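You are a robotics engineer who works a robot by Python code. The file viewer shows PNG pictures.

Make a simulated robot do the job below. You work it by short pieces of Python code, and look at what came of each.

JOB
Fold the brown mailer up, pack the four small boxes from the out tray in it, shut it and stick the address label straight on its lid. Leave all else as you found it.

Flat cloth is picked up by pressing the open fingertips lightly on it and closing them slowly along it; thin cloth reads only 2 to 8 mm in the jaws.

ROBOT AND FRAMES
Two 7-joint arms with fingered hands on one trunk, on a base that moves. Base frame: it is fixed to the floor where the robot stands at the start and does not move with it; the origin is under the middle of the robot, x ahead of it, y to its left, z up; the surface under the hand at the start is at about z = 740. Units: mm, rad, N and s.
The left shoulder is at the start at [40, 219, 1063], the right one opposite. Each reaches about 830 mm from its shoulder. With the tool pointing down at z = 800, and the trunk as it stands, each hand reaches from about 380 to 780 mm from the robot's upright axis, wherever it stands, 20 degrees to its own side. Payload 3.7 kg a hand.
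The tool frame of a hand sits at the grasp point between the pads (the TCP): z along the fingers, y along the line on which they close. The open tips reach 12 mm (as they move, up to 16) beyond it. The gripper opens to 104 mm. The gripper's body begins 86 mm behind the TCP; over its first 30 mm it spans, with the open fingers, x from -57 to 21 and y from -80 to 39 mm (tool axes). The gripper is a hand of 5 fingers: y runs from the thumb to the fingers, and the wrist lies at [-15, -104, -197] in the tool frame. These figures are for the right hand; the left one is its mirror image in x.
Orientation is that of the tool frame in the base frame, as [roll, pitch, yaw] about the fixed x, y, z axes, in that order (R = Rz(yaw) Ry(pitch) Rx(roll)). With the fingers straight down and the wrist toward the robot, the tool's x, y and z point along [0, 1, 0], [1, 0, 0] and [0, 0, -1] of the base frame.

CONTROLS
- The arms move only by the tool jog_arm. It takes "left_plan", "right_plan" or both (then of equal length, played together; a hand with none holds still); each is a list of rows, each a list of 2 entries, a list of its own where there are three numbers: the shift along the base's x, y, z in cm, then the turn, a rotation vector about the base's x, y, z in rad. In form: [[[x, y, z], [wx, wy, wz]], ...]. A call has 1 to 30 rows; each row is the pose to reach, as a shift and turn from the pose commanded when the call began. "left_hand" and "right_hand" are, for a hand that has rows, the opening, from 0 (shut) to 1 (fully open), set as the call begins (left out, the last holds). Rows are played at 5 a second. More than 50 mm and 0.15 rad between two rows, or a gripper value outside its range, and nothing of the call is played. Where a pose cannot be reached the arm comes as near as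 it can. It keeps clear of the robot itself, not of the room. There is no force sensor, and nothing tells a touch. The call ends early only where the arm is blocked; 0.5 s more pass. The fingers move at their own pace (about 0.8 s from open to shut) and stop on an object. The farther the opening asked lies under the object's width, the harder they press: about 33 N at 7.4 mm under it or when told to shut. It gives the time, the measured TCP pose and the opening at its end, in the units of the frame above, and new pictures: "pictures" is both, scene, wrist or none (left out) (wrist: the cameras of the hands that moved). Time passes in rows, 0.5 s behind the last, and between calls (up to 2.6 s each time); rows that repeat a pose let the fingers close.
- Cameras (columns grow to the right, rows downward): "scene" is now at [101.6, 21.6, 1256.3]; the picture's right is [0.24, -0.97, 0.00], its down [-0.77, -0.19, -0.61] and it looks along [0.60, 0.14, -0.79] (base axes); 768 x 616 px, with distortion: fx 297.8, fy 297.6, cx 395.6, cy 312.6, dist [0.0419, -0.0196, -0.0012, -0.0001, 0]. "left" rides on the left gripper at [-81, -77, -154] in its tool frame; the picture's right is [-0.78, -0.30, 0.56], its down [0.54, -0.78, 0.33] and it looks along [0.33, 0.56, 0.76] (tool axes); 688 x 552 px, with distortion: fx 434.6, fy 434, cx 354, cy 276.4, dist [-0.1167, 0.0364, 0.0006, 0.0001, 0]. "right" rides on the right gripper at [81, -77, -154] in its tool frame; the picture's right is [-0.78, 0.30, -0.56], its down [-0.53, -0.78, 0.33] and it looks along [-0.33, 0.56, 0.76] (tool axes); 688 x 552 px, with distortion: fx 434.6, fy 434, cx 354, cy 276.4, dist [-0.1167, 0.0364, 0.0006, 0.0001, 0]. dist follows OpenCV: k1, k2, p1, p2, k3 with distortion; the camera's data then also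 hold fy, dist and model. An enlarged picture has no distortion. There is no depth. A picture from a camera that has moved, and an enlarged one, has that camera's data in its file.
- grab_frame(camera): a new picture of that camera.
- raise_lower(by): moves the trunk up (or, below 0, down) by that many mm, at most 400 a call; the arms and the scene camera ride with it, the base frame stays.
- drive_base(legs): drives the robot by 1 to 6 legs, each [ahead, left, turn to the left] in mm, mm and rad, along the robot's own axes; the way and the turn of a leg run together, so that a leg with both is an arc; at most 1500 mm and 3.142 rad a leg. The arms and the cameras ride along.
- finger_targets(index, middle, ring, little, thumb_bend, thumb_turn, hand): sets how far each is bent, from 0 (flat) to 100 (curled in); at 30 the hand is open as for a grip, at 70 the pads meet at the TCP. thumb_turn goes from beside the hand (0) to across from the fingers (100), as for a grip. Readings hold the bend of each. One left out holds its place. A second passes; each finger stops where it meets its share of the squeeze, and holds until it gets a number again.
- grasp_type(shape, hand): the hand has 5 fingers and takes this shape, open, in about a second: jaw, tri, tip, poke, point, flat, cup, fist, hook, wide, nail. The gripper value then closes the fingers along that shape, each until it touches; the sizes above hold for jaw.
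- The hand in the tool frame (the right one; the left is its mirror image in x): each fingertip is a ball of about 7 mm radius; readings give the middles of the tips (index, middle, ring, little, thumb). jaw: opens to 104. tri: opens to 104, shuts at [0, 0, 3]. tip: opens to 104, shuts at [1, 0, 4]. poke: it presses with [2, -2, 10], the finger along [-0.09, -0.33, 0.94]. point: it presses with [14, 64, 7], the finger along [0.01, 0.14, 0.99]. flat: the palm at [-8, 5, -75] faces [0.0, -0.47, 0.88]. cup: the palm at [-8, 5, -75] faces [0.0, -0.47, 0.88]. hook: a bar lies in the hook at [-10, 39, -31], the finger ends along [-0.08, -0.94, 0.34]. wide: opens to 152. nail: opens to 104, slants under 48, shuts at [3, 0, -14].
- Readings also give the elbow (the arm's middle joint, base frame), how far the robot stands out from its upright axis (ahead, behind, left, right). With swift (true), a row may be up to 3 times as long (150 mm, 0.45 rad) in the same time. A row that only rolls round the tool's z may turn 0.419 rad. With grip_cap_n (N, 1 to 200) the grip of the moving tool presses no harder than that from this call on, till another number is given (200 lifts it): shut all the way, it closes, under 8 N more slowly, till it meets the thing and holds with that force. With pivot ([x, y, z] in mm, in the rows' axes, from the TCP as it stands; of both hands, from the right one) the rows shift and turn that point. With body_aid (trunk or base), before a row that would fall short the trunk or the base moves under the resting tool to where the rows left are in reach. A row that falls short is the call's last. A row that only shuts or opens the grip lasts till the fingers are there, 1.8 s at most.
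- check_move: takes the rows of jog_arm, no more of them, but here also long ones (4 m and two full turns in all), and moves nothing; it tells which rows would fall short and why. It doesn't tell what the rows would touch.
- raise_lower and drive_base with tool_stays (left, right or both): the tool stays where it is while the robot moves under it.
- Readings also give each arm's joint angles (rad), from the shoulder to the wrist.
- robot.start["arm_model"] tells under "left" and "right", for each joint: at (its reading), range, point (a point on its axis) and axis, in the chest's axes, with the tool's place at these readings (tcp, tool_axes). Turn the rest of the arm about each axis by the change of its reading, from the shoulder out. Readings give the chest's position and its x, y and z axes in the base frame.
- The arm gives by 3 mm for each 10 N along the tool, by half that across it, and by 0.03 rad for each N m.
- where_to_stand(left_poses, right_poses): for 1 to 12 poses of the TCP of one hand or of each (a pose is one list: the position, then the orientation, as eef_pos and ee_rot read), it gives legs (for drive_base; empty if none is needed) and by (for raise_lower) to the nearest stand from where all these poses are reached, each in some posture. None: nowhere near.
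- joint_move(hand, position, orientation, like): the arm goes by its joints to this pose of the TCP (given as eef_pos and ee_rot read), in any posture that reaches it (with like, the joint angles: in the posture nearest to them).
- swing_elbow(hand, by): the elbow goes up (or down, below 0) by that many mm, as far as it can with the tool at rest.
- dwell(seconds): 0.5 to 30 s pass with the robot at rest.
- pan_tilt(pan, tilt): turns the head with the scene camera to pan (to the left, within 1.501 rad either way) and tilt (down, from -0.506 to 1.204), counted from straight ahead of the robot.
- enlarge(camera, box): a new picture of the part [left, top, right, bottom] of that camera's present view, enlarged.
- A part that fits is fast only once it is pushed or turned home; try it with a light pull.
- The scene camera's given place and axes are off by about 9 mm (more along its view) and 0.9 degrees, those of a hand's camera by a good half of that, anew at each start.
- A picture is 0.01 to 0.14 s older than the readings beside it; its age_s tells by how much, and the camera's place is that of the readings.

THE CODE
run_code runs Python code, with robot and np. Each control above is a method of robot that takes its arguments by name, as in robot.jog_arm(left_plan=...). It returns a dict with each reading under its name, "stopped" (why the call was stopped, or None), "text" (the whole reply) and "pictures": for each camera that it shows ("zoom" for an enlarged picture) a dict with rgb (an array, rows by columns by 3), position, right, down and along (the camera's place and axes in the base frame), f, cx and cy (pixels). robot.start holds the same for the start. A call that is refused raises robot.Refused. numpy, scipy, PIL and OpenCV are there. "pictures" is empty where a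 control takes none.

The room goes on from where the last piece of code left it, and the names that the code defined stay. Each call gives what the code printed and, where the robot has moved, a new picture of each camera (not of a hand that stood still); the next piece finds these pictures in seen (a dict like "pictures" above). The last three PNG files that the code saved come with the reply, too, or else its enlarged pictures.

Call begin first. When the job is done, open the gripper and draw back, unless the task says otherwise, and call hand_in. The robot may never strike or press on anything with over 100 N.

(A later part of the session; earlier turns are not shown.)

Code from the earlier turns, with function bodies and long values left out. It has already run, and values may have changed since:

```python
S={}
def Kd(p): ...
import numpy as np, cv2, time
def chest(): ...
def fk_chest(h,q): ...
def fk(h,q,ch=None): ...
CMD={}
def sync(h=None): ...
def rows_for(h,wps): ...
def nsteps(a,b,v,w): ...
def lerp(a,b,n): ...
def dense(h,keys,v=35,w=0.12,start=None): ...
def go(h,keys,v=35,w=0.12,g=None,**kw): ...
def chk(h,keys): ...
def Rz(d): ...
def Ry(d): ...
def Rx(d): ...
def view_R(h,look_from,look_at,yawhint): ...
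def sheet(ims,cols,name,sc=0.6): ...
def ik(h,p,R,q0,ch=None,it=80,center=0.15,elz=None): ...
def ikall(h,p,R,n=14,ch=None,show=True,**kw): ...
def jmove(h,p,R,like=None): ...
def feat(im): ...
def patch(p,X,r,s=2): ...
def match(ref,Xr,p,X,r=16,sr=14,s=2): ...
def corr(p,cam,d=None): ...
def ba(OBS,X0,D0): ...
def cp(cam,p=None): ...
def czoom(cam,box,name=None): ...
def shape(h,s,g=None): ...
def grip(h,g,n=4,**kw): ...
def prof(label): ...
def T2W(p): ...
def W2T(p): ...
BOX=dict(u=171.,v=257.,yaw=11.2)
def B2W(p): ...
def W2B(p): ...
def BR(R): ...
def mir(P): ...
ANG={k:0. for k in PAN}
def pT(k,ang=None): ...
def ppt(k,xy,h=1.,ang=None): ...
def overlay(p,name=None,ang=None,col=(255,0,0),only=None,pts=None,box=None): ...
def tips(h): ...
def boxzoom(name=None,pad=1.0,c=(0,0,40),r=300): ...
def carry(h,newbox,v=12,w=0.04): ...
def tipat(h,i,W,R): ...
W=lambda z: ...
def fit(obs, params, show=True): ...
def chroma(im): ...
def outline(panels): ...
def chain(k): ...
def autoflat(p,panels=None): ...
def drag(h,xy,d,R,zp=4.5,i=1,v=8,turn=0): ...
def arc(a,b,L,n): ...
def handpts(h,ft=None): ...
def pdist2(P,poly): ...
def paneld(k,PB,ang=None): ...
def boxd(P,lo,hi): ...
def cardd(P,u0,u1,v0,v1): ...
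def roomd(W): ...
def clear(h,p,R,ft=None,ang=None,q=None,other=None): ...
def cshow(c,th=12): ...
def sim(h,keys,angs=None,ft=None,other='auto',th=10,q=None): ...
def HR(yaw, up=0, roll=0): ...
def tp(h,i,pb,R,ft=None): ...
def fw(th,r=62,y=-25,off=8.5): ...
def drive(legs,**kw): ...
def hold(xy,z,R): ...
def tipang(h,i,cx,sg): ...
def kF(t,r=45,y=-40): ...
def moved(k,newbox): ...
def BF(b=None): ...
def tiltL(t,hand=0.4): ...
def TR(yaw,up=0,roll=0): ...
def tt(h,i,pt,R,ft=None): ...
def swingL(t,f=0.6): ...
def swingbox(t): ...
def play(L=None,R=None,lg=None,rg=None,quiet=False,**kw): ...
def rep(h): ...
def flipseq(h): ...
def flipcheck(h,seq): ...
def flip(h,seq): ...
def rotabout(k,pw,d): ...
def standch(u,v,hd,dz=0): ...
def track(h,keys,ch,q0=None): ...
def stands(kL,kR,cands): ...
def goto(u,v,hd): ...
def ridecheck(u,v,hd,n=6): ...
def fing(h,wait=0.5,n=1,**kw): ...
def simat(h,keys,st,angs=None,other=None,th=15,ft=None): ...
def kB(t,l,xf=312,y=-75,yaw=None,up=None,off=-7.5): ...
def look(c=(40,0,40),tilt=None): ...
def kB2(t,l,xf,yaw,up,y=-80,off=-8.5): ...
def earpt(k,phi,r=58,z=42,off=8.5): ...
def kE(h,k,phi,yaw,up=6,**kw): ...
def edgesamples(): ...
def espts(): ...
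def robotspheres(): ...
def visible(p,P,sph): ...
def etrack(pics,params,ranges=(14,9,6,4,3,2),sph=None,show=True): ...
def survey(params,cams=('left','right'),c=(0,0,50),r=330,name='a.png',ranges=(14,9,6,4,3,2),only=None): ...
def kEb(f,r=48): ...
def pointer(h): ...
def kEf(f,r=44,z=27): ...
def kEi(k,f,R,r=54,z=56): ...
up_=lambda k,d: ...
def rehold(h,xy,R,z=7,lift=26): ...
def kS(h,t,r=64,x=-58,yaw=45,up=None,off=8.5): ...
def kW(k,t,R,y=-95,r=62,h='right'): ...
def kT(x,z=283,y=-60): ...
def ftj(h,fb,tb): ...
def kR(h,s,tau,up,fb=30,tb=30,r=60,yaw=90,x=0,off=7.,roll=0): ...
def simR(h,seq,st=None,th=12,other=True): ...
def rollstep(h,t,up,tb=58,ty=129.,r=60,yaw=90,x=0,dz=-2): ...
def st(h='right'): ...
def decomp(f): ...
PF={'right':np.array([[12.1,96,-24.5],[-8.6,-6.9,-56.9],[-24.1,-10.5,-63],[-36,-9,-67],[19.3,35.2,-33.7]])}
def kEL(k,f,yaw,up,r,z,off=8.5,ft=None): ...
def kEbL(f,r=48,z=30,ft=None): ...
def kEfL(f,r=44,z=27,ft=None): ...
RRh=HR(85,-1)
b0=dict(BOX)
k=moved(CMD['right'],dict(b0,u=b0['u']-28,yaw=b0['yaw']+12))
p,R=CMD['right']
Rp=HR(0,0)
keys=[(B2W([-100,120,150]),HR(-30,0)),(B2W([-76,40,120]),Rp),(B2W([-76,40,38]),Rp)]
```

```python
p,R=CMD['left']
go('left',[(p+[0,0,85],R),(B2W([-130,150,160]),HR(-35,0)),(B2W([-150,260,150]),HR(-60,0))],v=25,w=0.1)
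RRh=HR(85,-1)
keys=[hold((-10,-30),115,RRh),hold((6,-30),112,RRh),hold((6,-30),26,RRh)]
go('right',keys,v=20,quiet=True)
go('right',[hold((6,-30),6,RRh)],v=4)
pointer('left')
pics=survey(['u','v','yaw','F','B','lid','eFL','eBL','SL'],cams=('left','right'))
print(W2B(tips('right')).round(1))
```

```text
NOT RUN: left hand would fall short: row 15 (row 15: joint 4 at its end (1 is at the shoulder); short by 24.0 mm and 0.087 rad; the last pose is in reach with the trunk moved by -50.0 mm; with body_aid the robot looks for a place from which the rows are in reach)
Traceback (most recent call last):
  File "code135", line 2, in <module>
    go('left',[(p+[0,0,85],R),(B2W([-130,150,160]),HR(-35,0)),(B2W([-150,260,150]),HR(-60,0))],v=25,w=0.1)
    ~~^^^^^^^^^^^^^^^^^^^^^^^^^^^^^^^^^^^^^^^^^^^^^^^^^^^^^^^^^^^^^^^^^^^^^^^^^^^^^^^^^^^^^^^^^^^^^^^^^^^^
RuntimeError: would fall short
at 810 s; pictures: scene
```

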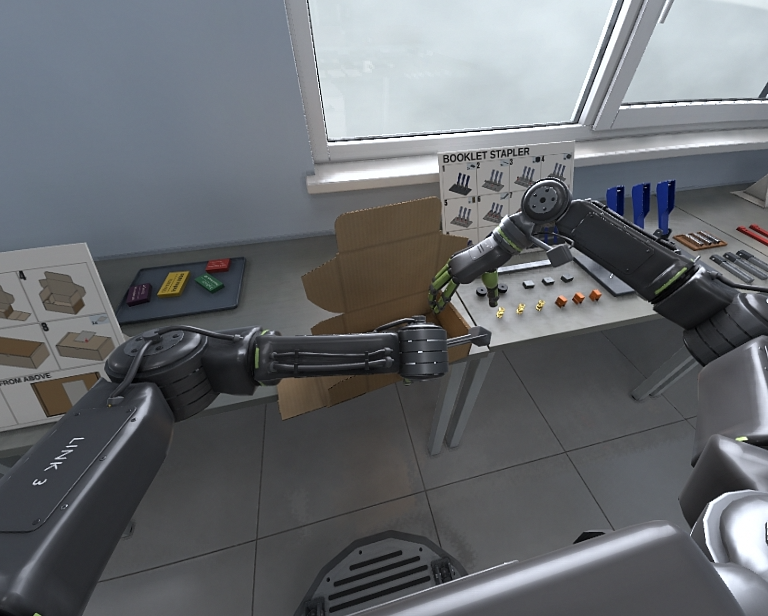

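```python
p,R=CMD['left']
go('left',[(p+[0,0,85],R),(B2W([-95,130,150]),HR(-35,0)),(B2W([-50,265,150]),HR(-70,0))],v=25,w=0.1)
RRh=HR(85,-1)
keys=[hold((-10,-30),115,RRh),hold((6,-30),112,RRh),hold((6,-30),26,RRh)]
go('right',keys,v=20,quiet=True)
go('right',[hold((6,-30),6,RRh)],v=4)
pointer('left')
pics=survey(['u','v','yaw','F','B','lid','eFL','eBL','SL'],cams=('left','right'))
print(W2B(tips('right')).round(1))
```

```text
left B [-50.2 265.  151.1] err [-0.2  0.   1.1] rot 0.2 w 36.7 q 1.51 0.97 -1.41 2.13 1.52 -1.03 0.12
right B [  6.9 -28.9  13.4] err [0.9 1.1 7.4] rot 1.1 w 96.8 q 1.07 0.69 -1.11 1.31 1.76 -1.31 -1.19
[0.0, 100.0, 100.0, 100.0, 100.0, 86.0] [-11.4, 95.2, -24.4]
{'u': 51.8, 'v': 182.3, 'yaw': 8.7, 'F': 89.8, 'B': 88.4, 'lid': 0.1, 'eFL': -1.2, 'eBL': 1.2, 'SL': 0.4}
[[  4.6  28.4  11.1]
 [ 21.5  29.8  10.7]
 [ 38.2  29.3  14.9]
 [ 52.5  21.6  33.3]
 [  0.6 -87.7  12.1]]
at 825 s; pictures: scene, right, left, a.png
```

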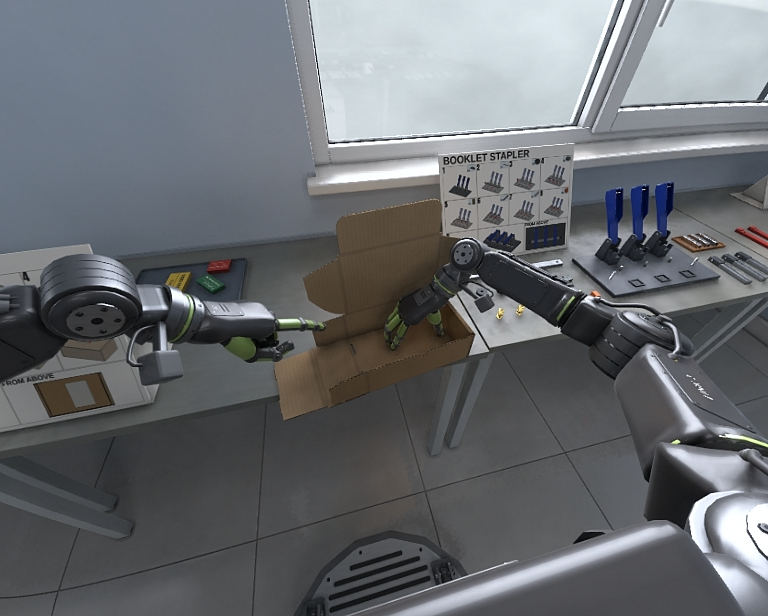

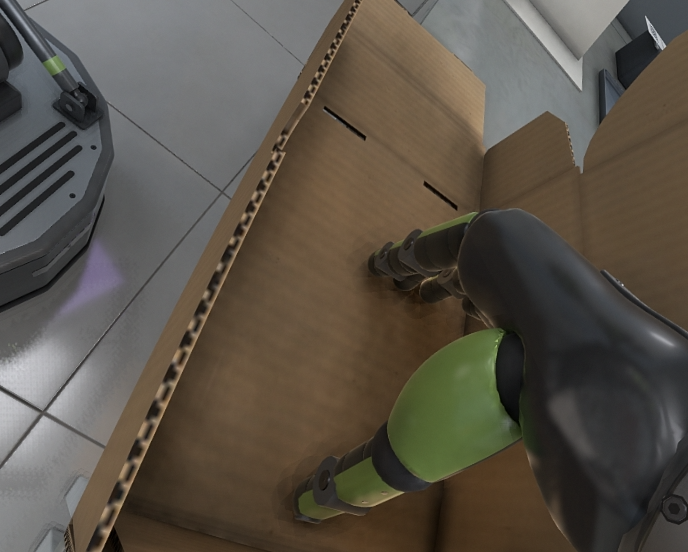

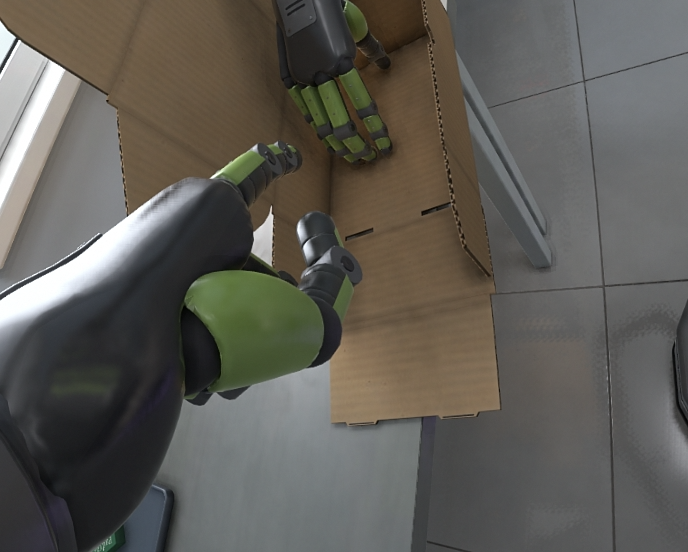

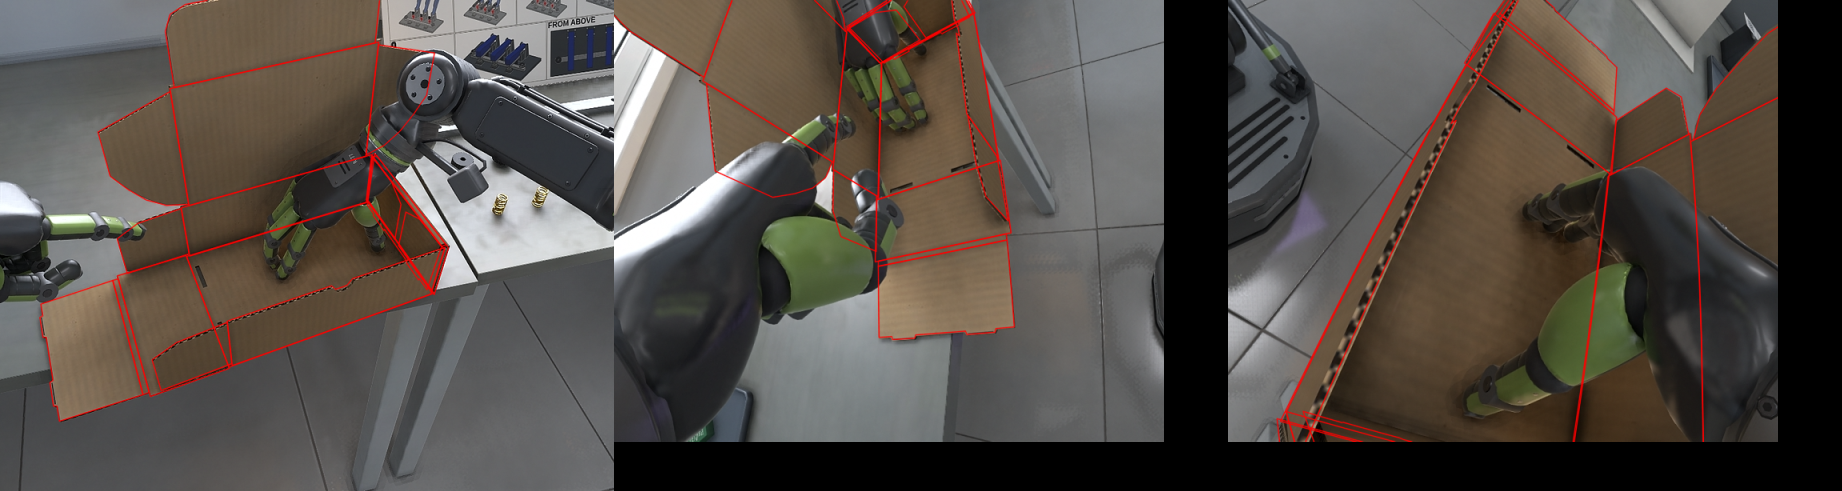

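```python
A=BF()[1]
def kb(f): return kEbL(f,r=np.interp(f,[20,50],[56,48]),z=np.interp(f,[20,50],[25,30]))
def kf(f): return kEfL(f,r=np.interp(f,[20,50],[56,45]),z=np.interp(f,[20,50],[24,27]))
k0=kb(-12)
keysb=[(k0[0]+A@np.array([-20,70,90.]),k0[1]),(k0[0]+A@np.array([0,50,8.]),k0[1]),k0]+[kb(f) for f in (10,30,50,70,90,110,132)]
sim('left',keysb,[{},{},{}]+[{'eBL':f} for f in (10,30,50,70,90,110,132)])
print(chk('left',keysb)[:100])
k0=kf(-12)
keysf=[(k0[0]+A@np.array([-10,20,110.]),k0[1]),k0]+[kf(f) for f in (10,30,50,70,90,110,132)]
sim('left',keysf,[{'eBL':92},{'eBL':92}]+[{'eFL':f,'eBL':92} for f in (10,30,50,70,90,110,132)])
print(chk('left',keysf)[:300])
```

```text
0 e0 m0.75 
1 e0 m0.81 cardL:23(wrist)
2 e0 m0.83 
3 e0 m0.84 eBL:-1(index)
4 e0 m0.85 eBL:-1(index)
5 e0 m0.86 eBL:-1(index)
6 e0 m0.90 eBL:-1(index)
7 e0 m0.89 eBL:-1(index)
8 e0 m0.83 eBL:-1(index)
9 e0 m0.81 eBL:-1(index)
every row is in reach
left fingertips at the last pose, as now bent (base frame): [[404.0, -116.0, 7
0 e44 m0.02 
1 e0 m0.13 eFL:10(index)
2 e0 m0.19 eFL:-1(index)
3 e0 m0.25 eFL:-1(index)
4 e0 m0.39 eFL:-1(index)
5 e0 m0.56 eFL:-1(index)
6 e0 m0.74 eFL:-1(index)
7 e0 m0.92 eFL:-1(index)
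8 e0 m0.80 eFL:-1(index)
left hand would fall short: row 1, 2 (row 1: joint 4 at its end (1 is at the shoulder); short by 14.0 mm and 0.035 rad; another posture of the arm reaches the last pose; with body_aid the robot looks for a place from which the rows are in reach)
left fingertips at the last pose, as now bent (base fr
at 827 s; pictures: scene
```

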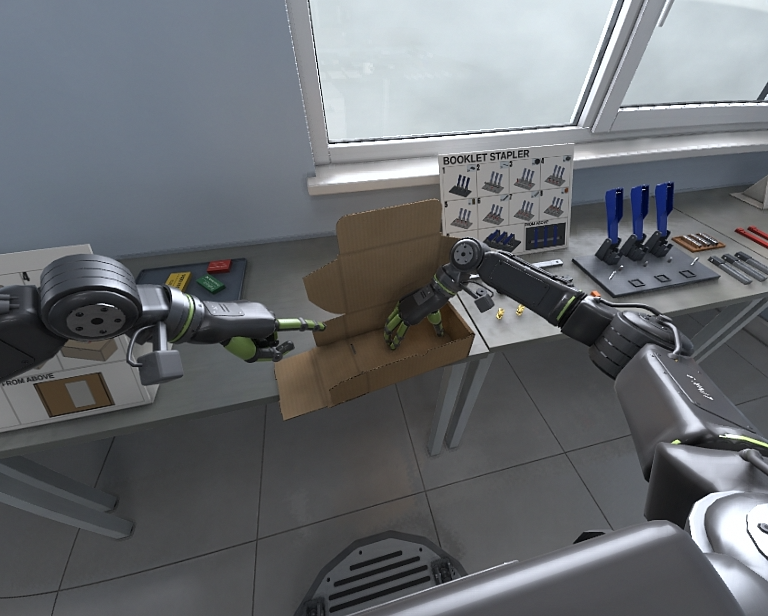

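```python
k0=kb(-12)
keys=[(k0[0]+A@np.array([-25,55,70.]),k0[1]),(k0[0]+A@np.array([0,36,10.]),k0[1]),k0]
sim('left',keys)
go('left',keys,v=20,w=0.08)
go('left',[kb(f) for f in range(0,71,10)],v=5)
ANG['eBL']=68
pics=survey(['u','v','yaw','B','eBL'],cams=('left','right'))
print(W2B(tips('left'))[0].round(1),earpt('eBL',70,48,30).round(1))
```

```text
0 e0 m0.80 
1 e0 m0.81 cardL:34(wrist)
2 e0 m0.83 
left B [103.8 261.9   0.8] err [-0.9 -1.2 -0.2] rot 0.3 w 46.8 q 1.23 0.58 -1.40 1.16 1.85 -1.03 -0.99
left B [ 37.8 236.6   9.1] err [-0.5  1.9  1.4] rot 0.4 w 53.0 q 1.24 0.69 -1.47 1.53 1.70 -0.90 -0.64
{'u': 51.9, 'v': 182.7, 'yaw': 8.6, 'B': 88.8, 'eBL': 79.7}
[ 34.8 132.8  42.9] [ 34.4 138.9  31.9]
at 837 s; pictures: scene, left, a.png
```

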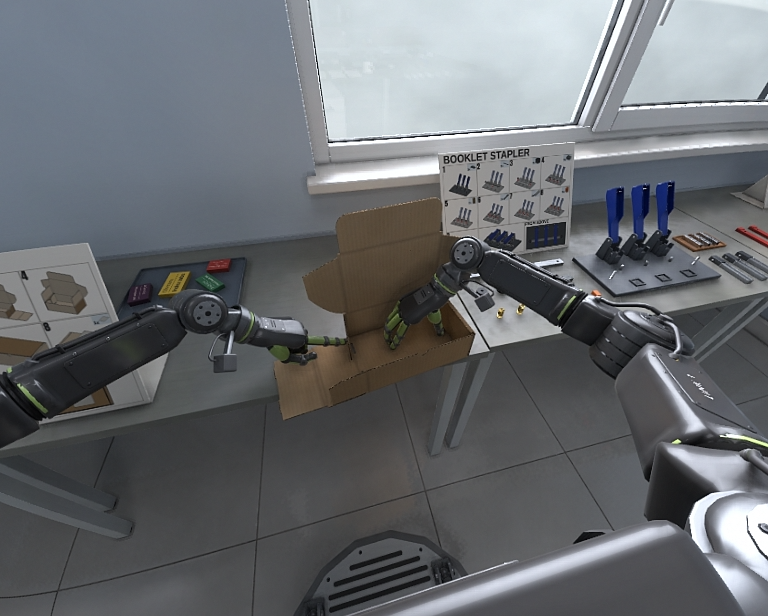

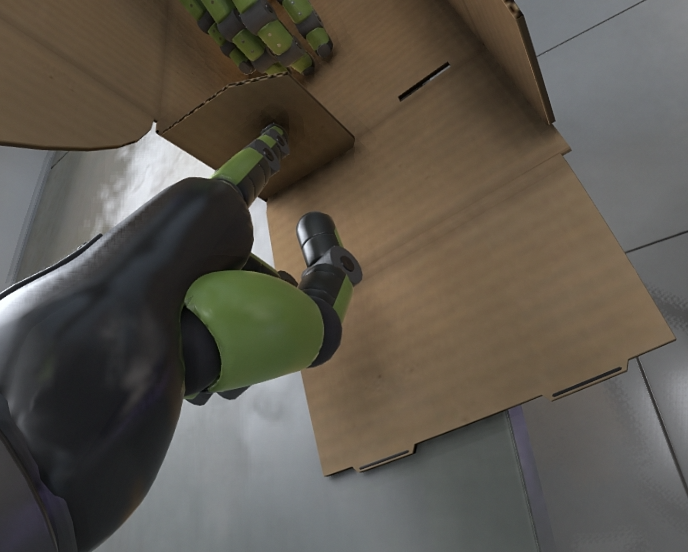

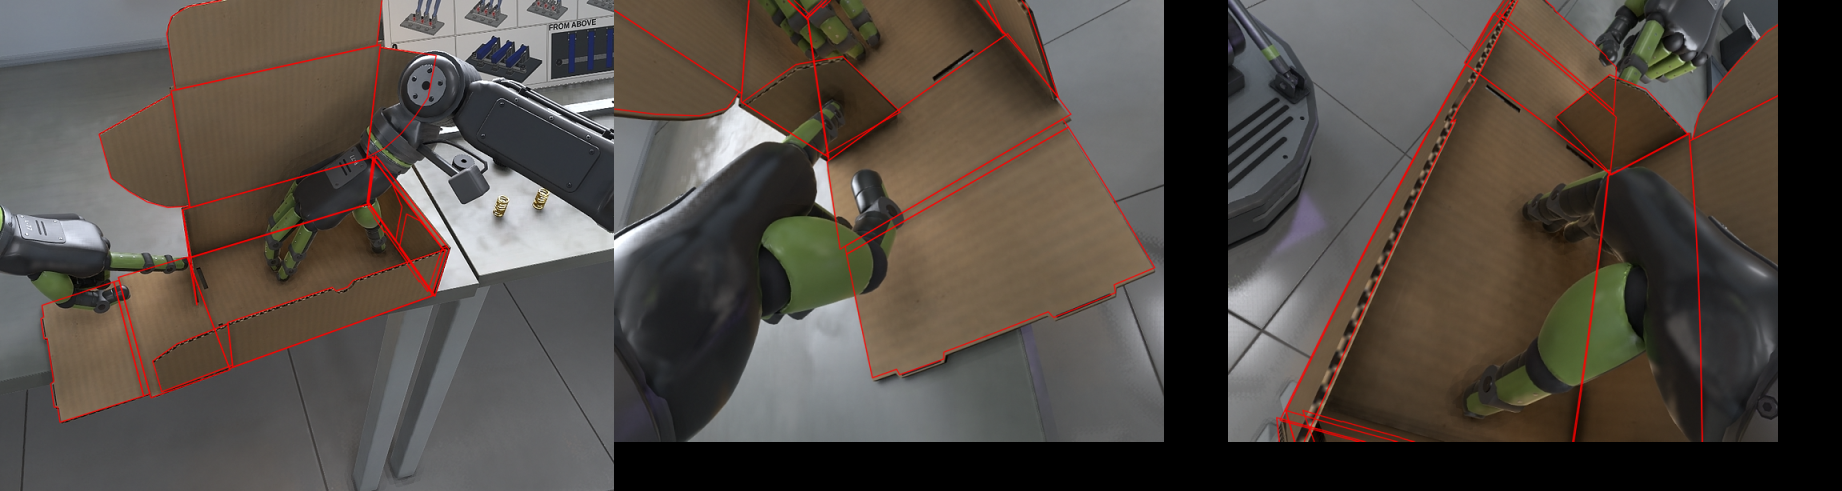

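```python
FT0=PF['left'].copy(); FT0[0]=[-11.4,95.2,-24.4]
def kb(f,r=None): return kEbL(f,r=r or np.interp(f,[20,50],[56,48]),z=np.interp(f,[20,50],[25,30]),ft=FT0)
def kf(f,r=None): return kEfL(f,r=r or np.interp(f,[20,50],[56,45]),z=np.interp(f,[20,50],[24,27]),ft=FT0)
go('left',[kb(f) for f in range(80,111,10)],v=5)
ANG['eBL']=118
pics=survey(['u','v','yaw','B','eBL'],cams=('left','right'))
print(W2B(tips('left'))[0].round(1),earpt('eBL',110,48,30).round(1))
```

```text
left B [ 14.4 200.6   8.2] err [ 0.  -0.3  0.6] rot 0.2 w 53.4 q 1.26 0.66 -1.53 1.69 1.40 -0.81 -0.15
{'u': 52.0, 'v': 182.4, 'yaw': 8.7, 'B': 88.8, 'eBL': 118.8}
[ 37.1 101.7  42.7] [ 28.6 106.1  32. ]
at 841 s; pictures: scene, left, a.png
```

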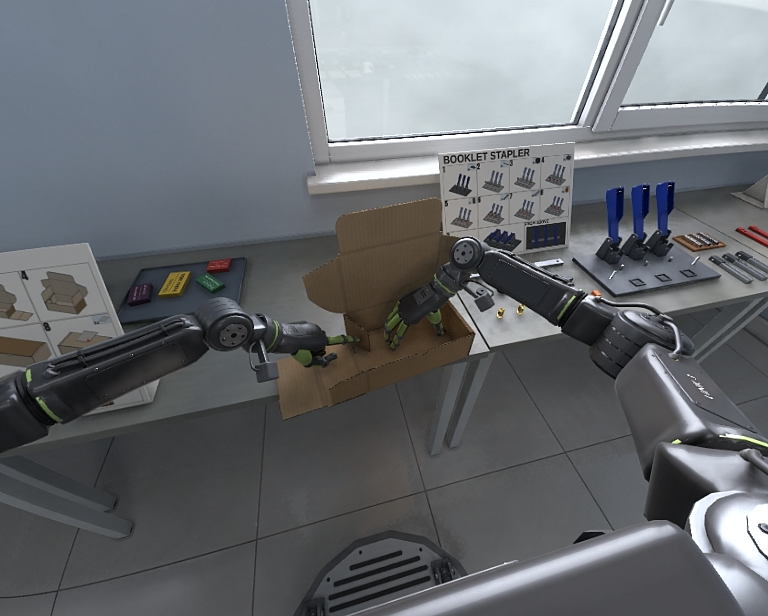

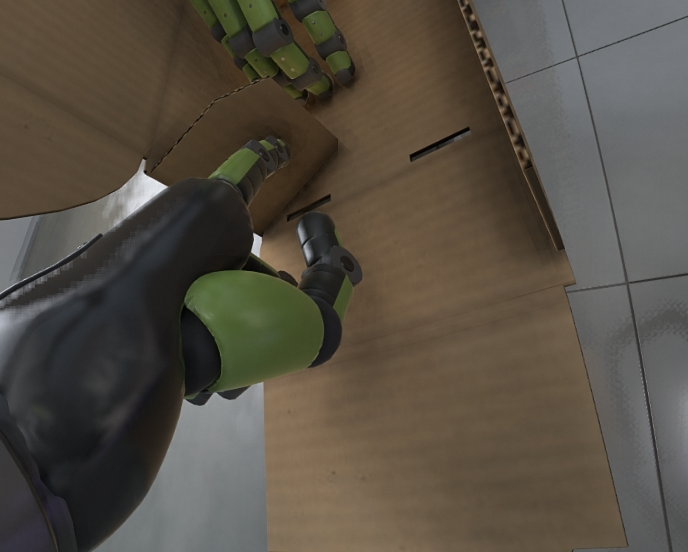

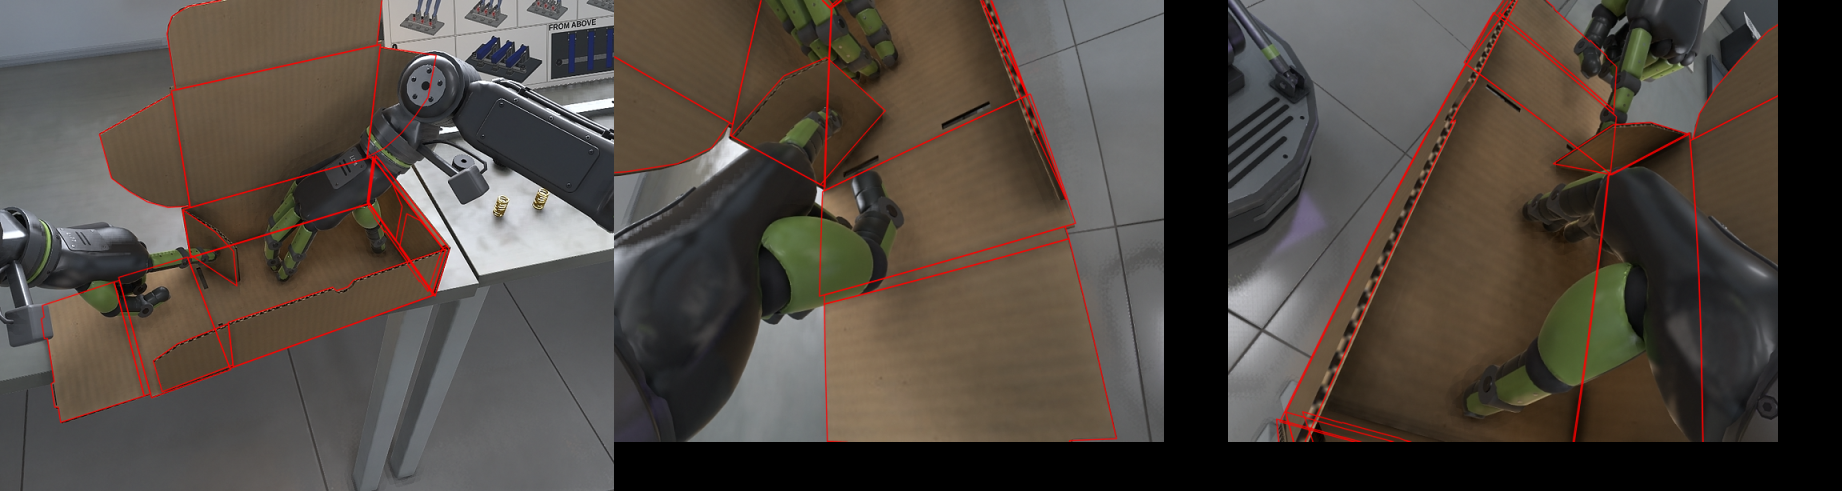

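```python
go('left',[kb(f) for f in (116,123)],v=4)
ANG['eBL']=130
survey(['B','eBL'],cams=('left','right'),name=None)
go('left',[kb(f) for f in (110,100,90,80,70,60)],v=6)
ANG['eBL']=91
pics=survey(['u','v','yaw','B','eBL'],cams=('left','right'))
print(S['left_fingertips'][0])
```

```text
left B [ 11.1 189.9   8.2] err [-0.7  0.6  0.7] rot 0.2 w 51.5 q 1.26 0.64 -1.54 1.71 1.30 -0.81 -0.01
{'B': 88.8, 'eBL': 131.6}
left B [ 47.7 240.6   8.4] err [ 0.4 -0.8  1.1] rot 0.4 w 46.9 q 1.24 0.67 -1.45 1.47 1.75 -0.93 -0.74
{'u': 51.2, 'v': 182.9, 'yaw': 8.6, 'B': 88.8, 'eBL': 92.6}
[-12.5, 95.9, -24.4]
at 849 s; pictures: scene, left, a.png
```

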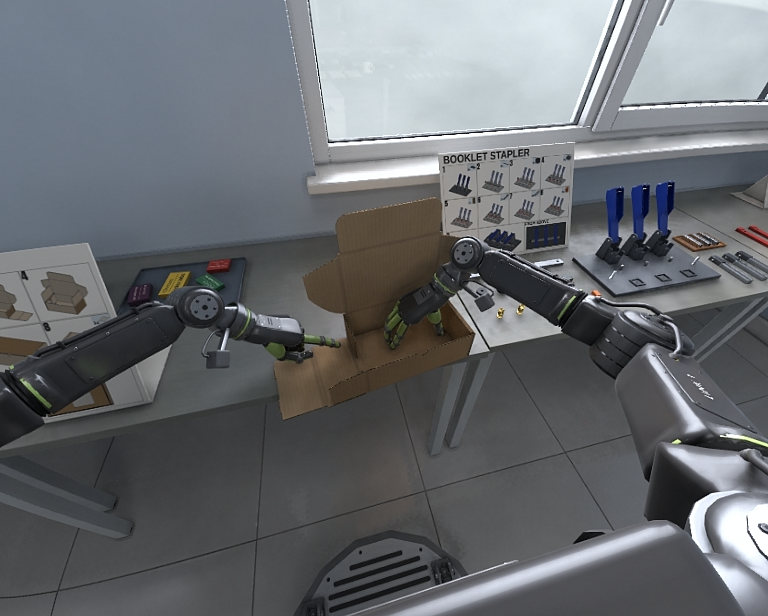

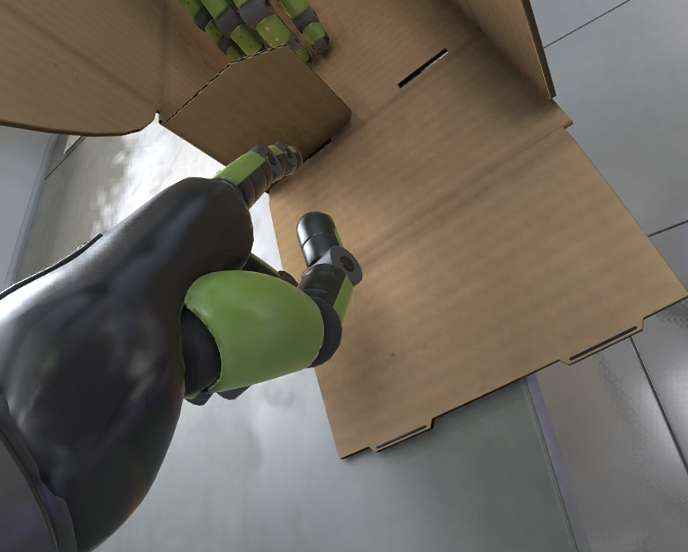

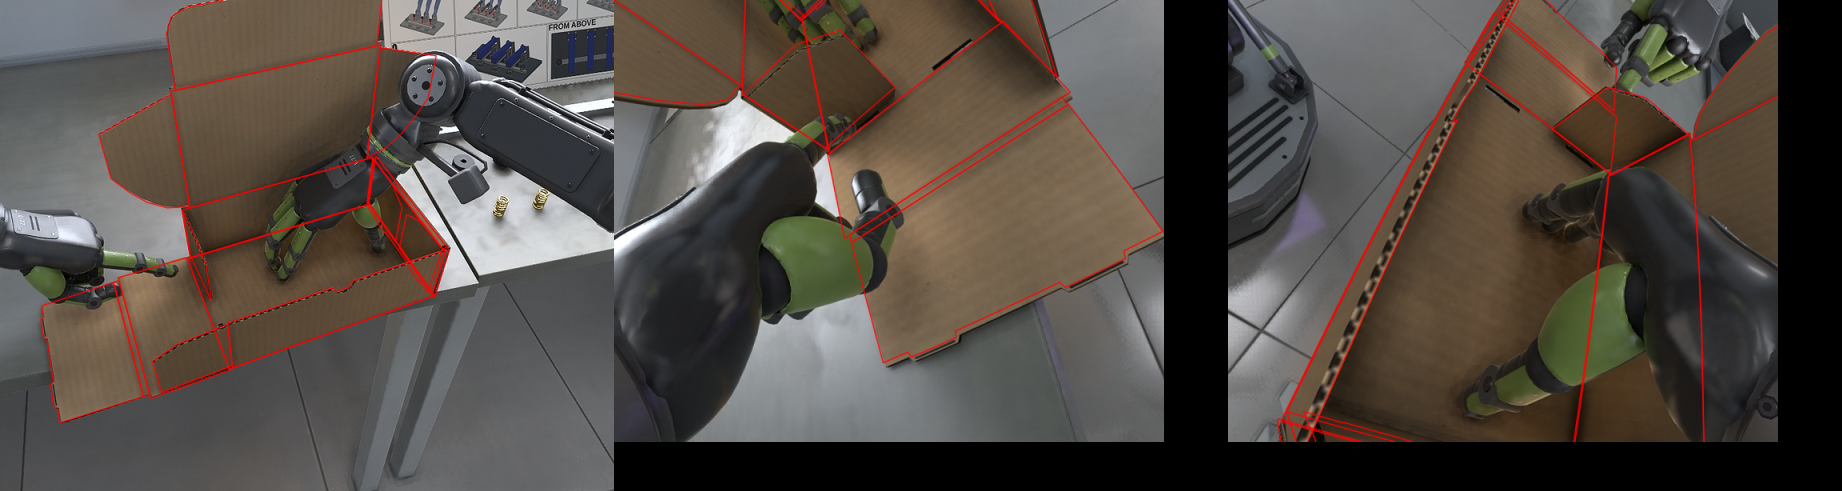

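```python
def tl(pb,yaw,up=0): return tp('left',0,pb,HR(-yaw,up),FT0)
keys=[tl((25,205,40),85),tl((-50,212,40),75),tl((-98,205,32),62),kf(-10)]
path=keys+[kf(f) for f in range(0,71,10)]
sim('left',keys); c=chk('left',path); print(c[:250])
if 'every row is in reach' in c:
    go('left',keys,v=18,w=0.08)
    go('left',path[4:],v=5)
    ANG['eFL']=72
    pics=survey(['u','v','yaw','F','eFL','eBL'],cams=('left','right'))
    print(W2B(tips('left'))[0].round(1),earpt('eFL',70,45,27).round(1))
```

```text
0 e0 m0.89 
1 e0 m0.43 
2 e0 m0.13 
3 e0 m0.13 eFL:8(index)
every row is in reach
left fingertips at the last pose, as now bent (base frame): [[319.0, -92.0, 769.0], [282.0, 5.0, 806.0], [293.0, 16.0, 811.0], [303.0, 21.0, 815.0], [280.0, -45.0, 781.0]]
left B [-139.1  254.1    4.5] err [0.8 0.8 0.6] rot 0.1 w 46.9 q 1.01 0.91 -1.50 2.39 0.66 -1.10 0.77
left B [-48.4 234.2   7.3] err [0.5 0.4 0.2] rot 0.2 w 41.0 q 1.21 0.81 -1.52 1.97 1.26 -0.86 -0.01
{'u': 51.2, 'v': 182.6, 'yaw': 8.8, 'F': 89.9, 'eFL': 65.7, 'eBL': 91.4}
[-37.8 146.4  20.3] [-36.7 137.9  28. ]
at 860 s; pictures: scene, left, a.png
```

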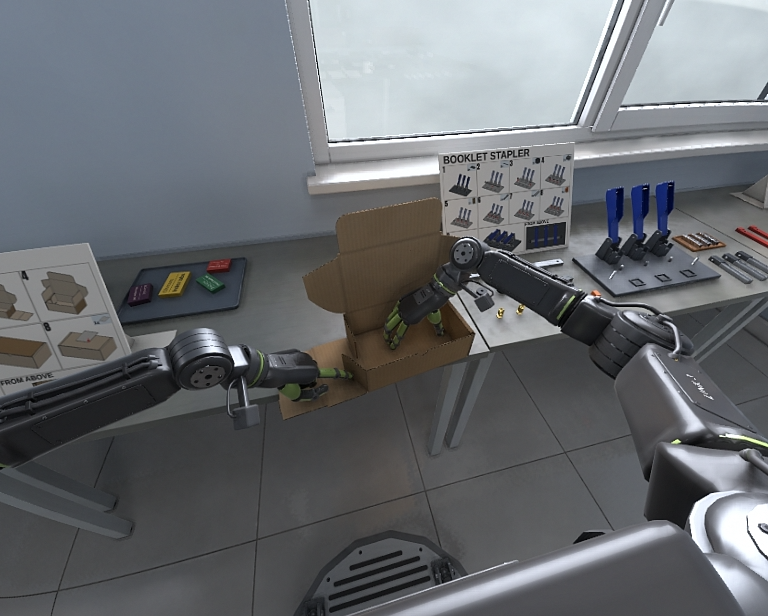

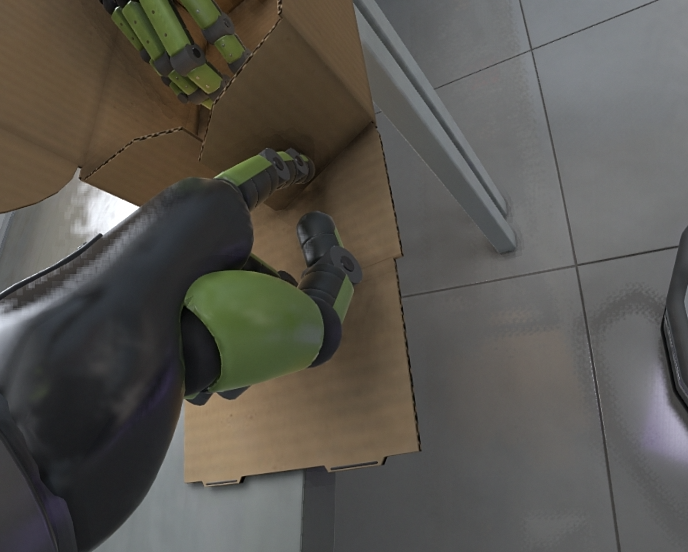

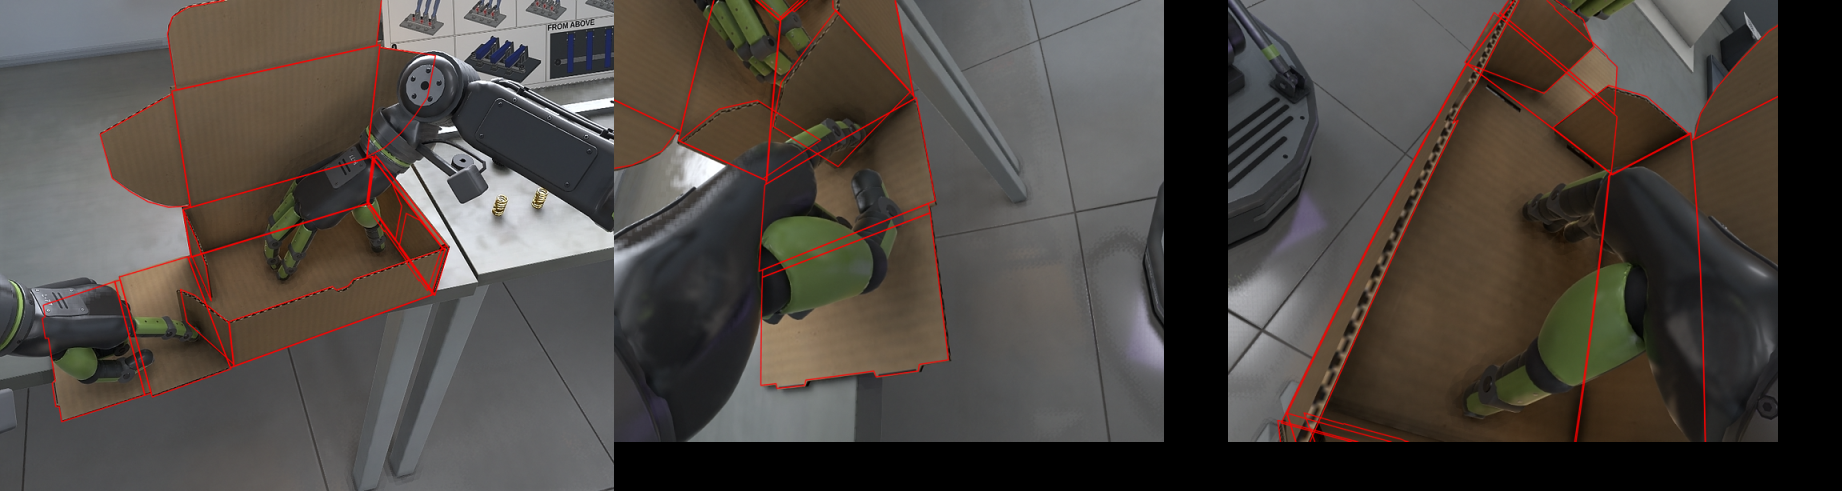

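```python
def kf2(f,r=44): return kEfL(f,r=r,z=31,ft=FT0)
go('left',[kf2(f) for f in range(80,121,10)],v=5)
ANG['eFL']=115
pics=survey(['u','v','yaw','F','eFL','eBL'],cams=('left','right'))
print(W2B(tips('left'))[0].round(1),earpt('eFL',120,44,31).round(1))
```

```text
left B [ -3.7 191.6  10.7] err [-1.4  0.3 -0.3] rot 0.4 w 43.4 q 1.25 0.56 -1.47 1.53 1.73 -1.03 -0.79
{'u': 51.8, 'v': 182.5, 'yaw': 8.7, 'F': 87.3, 'eFL': 112.3, 'eBL': 92.8}
[-28.7 104.4  25.8] [-35.1  99.9  33.9]
at 865 s; pictures: scene, left, a.png
```

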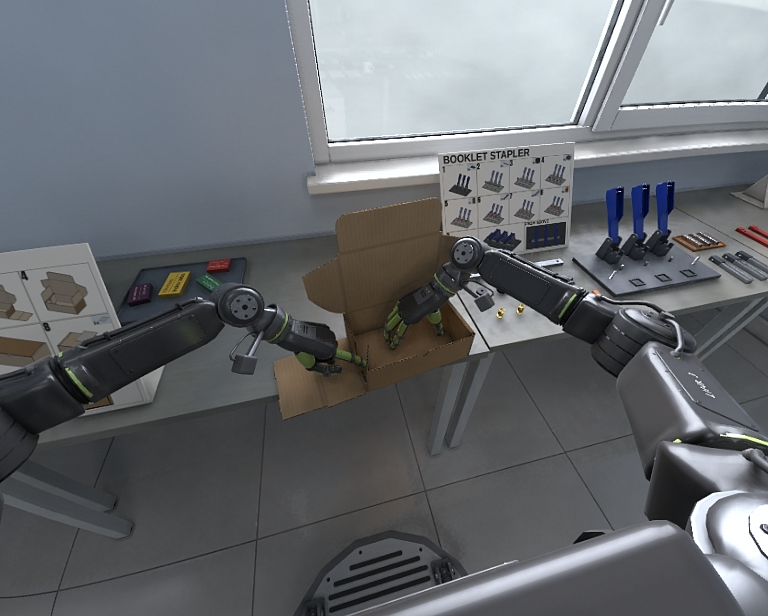

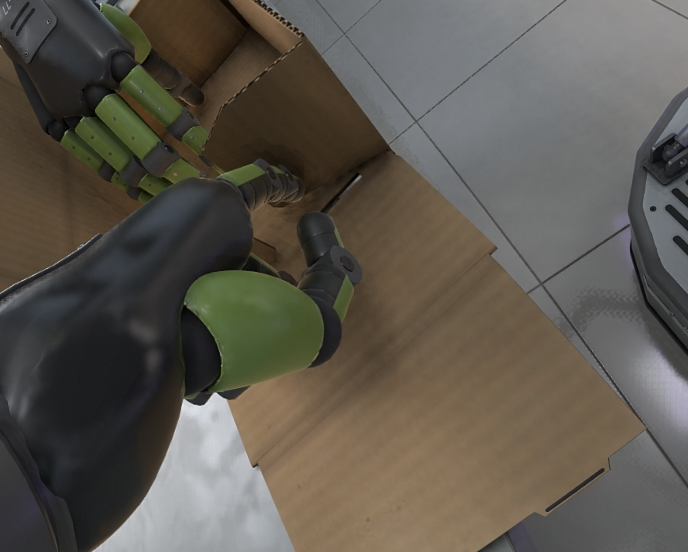

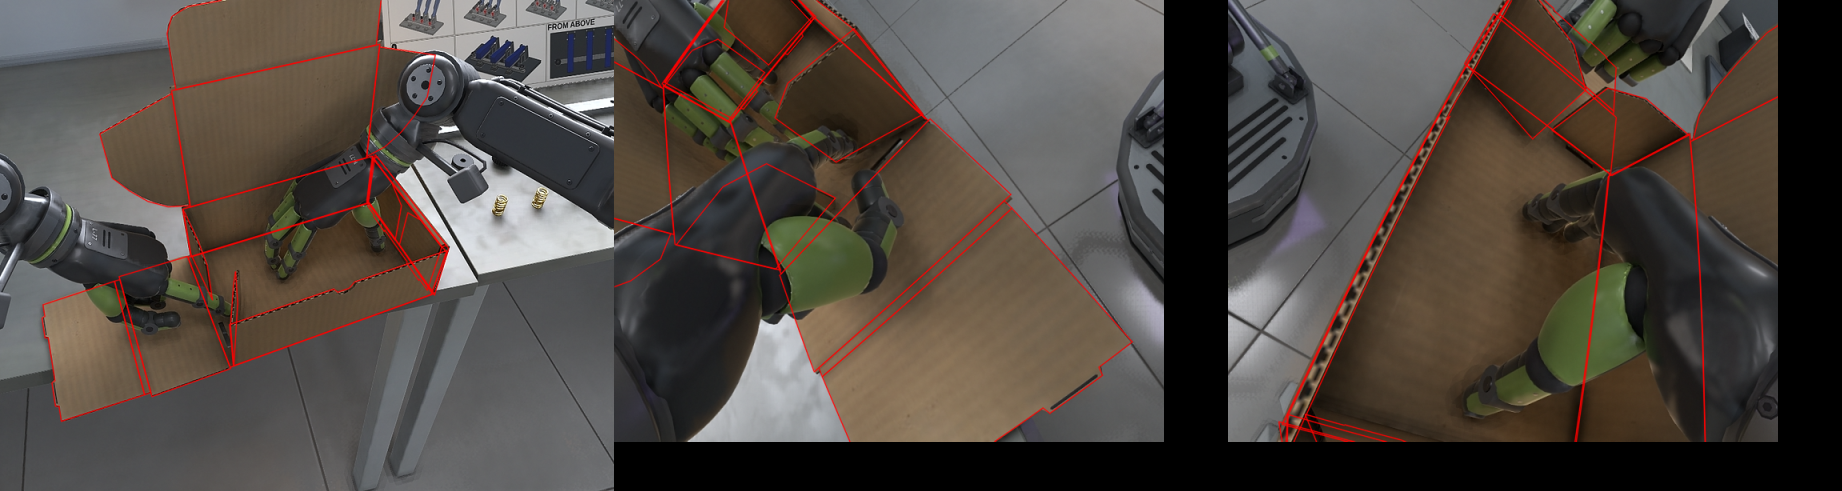

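```python
go('left',[kf2(f,43) for f in (128,136)],v=4)
ANG['eFL']=127
survey(['F','eFL'],cams=('left','right'),name=None); print(W2B(tips('left'))[0].round(1))
nom=136
if ANG['eFL']<129:
    nom=136+min(8,131-ANG['eFL']); go('left',[kf2(nom,43)],v=3); ANG['eFL']+=nom-136
    survey(['F','eFL'],cams=('left','right'),name=None)
go('left',[kf2(f,43) for f in (130,120,110,100,90,80,70)],v=6)
ANG['eFL']=92
pics=survey(['u','v','yaw','F','eFL','B','eBL'],cams=('left','right'))
```

```text
left B [  1.6 175.9  13.9] err [-0.5  0.1  1.3] rot 0.3 w 53.5 q 1.25 0.47 -1.44 1.41 1.79 -1.12 -0.96
{'F': 86.2, 'eFL': 139.8}
[-35.6  79.5  42.7]
left B [-54.1 233.9  13.9] err [-1.2  0.9  0.5] rot 0.3 w 46.8 q 1.25 0.82 -1.55 1.99 1.27 -0.85 0.03
{'u': 52.4, 'v': 182.4, 'yaw': 9.0, 'F': 85.6, 'eFL': 103.2, 'B': 89.1, 'eBL': 91.4}
at 875 s; pictures: scene, left, a.png
```

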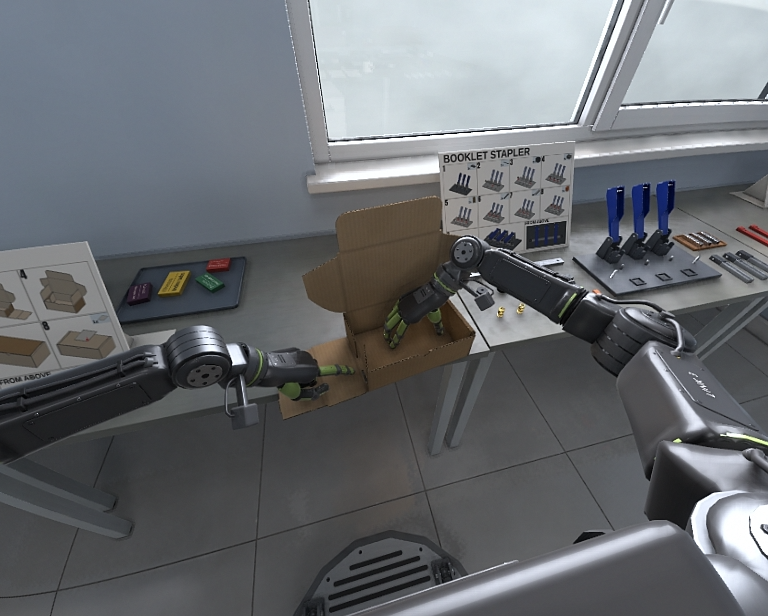

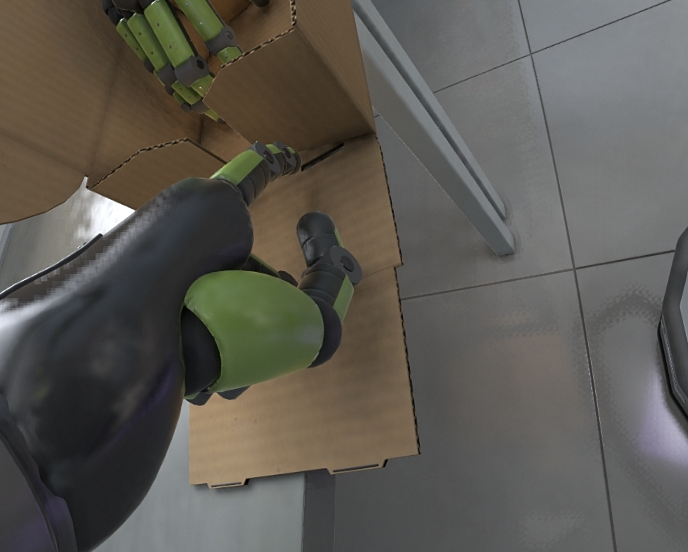

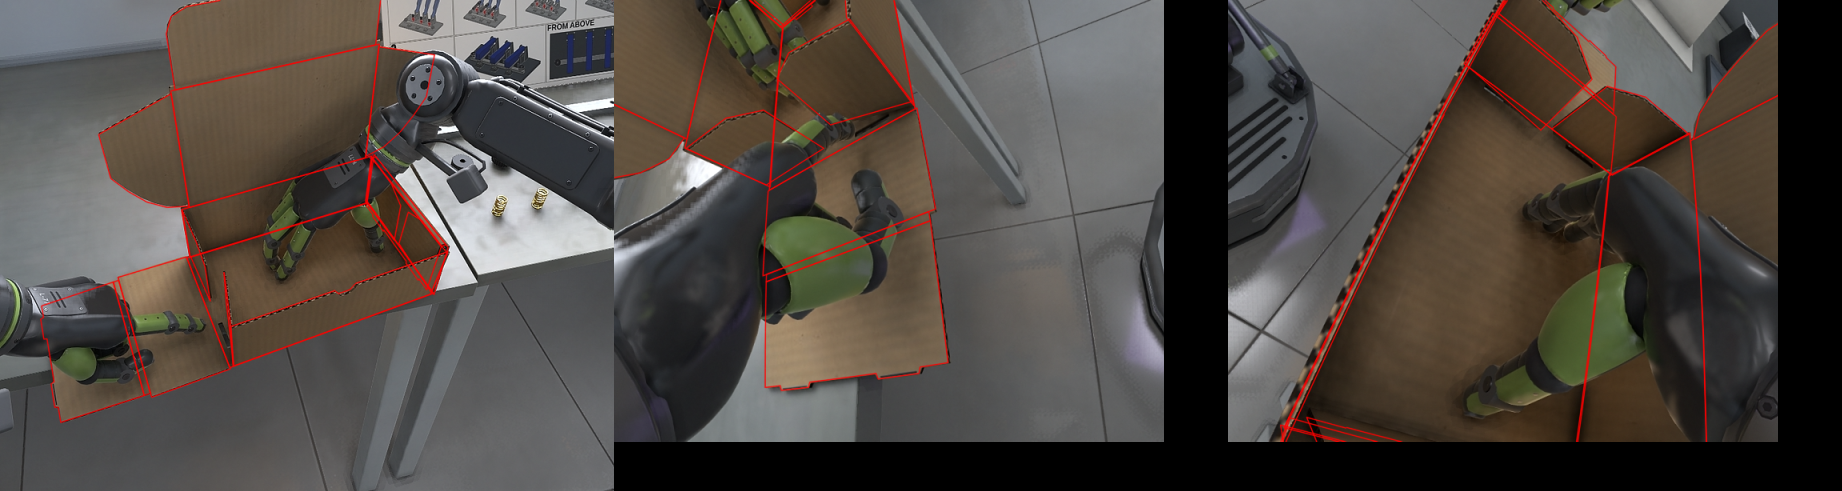

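```python
Rv=HR(-90,-30)
def kiL(k,f,R,r=52,z=56): return tp('left',0,earpt(k,f,r,z,-8.5),R,FT0)
k0=kiL('eFL',116,Rv); up3=lambda k,d:(k[0]+np.array([0,0,d]),k[1])
p,R=CMD['left']
keys=[(p+A@np.array([0,15,85.]),R),up3(k0,55),k0,kiL('eFL',103,Rv),kiL('eFL',90,Rv)]
sim('left',keys,[{},{},{},{},{'eFL':90}],th=14); print(chk('left',keys)[:200])
```

```text
0 e0 m0.45 
1 e0 m0.51 
2 e0 m0.59 eFL:6(index)
3 e0 m0.59 eFL:-4(index)
4 e0 m0.59 eFL:-3(index)
every row is in reach
left fingertips at the last pose, as now bent (base frame): [[338.0, -120.0, 801.0], [334.0, -45.0, 882.0], [348.0, -40.0, 888.0], [359.0, -39.0, 891.0], [315.0, -78.0, 840.0]]
at 877 s; pictures: scene
```

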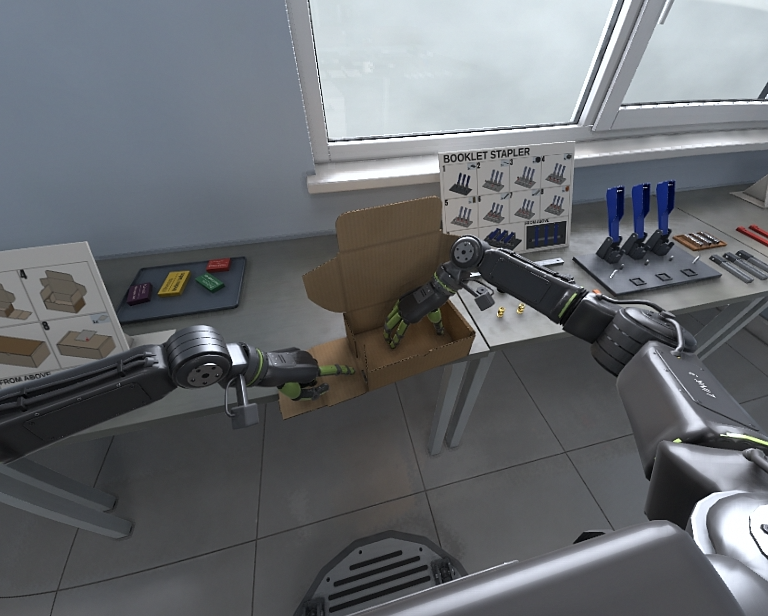

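```python
go('left',keys[:3],v=15,w=0.08)
go('left',[kiL('eFL',f,Rv) for f in (108,102,96)],v=3)
ANG['eFL']=94
pics=survey(['F','eFL'],cams=('left','right'))
```

```text
left B [-25.8 177.6  87.5] err [ 0.3 -1.1  0.9] rot 0.2 w 46.8 q 1.55 0.30 -1.59 1.54 1.57 -1.43 -0.16
left B [-18.8 196.9  88.1] err [-0.5  1.7  0.9] rot 0.1 w 46.5 q 1.57 0.35 -1.60 1.56 1.59 -1.42 -0.20
{'F': 85.6, 'eFL': 91.8}
at 884 s; pictures: scene, left, a.png
```

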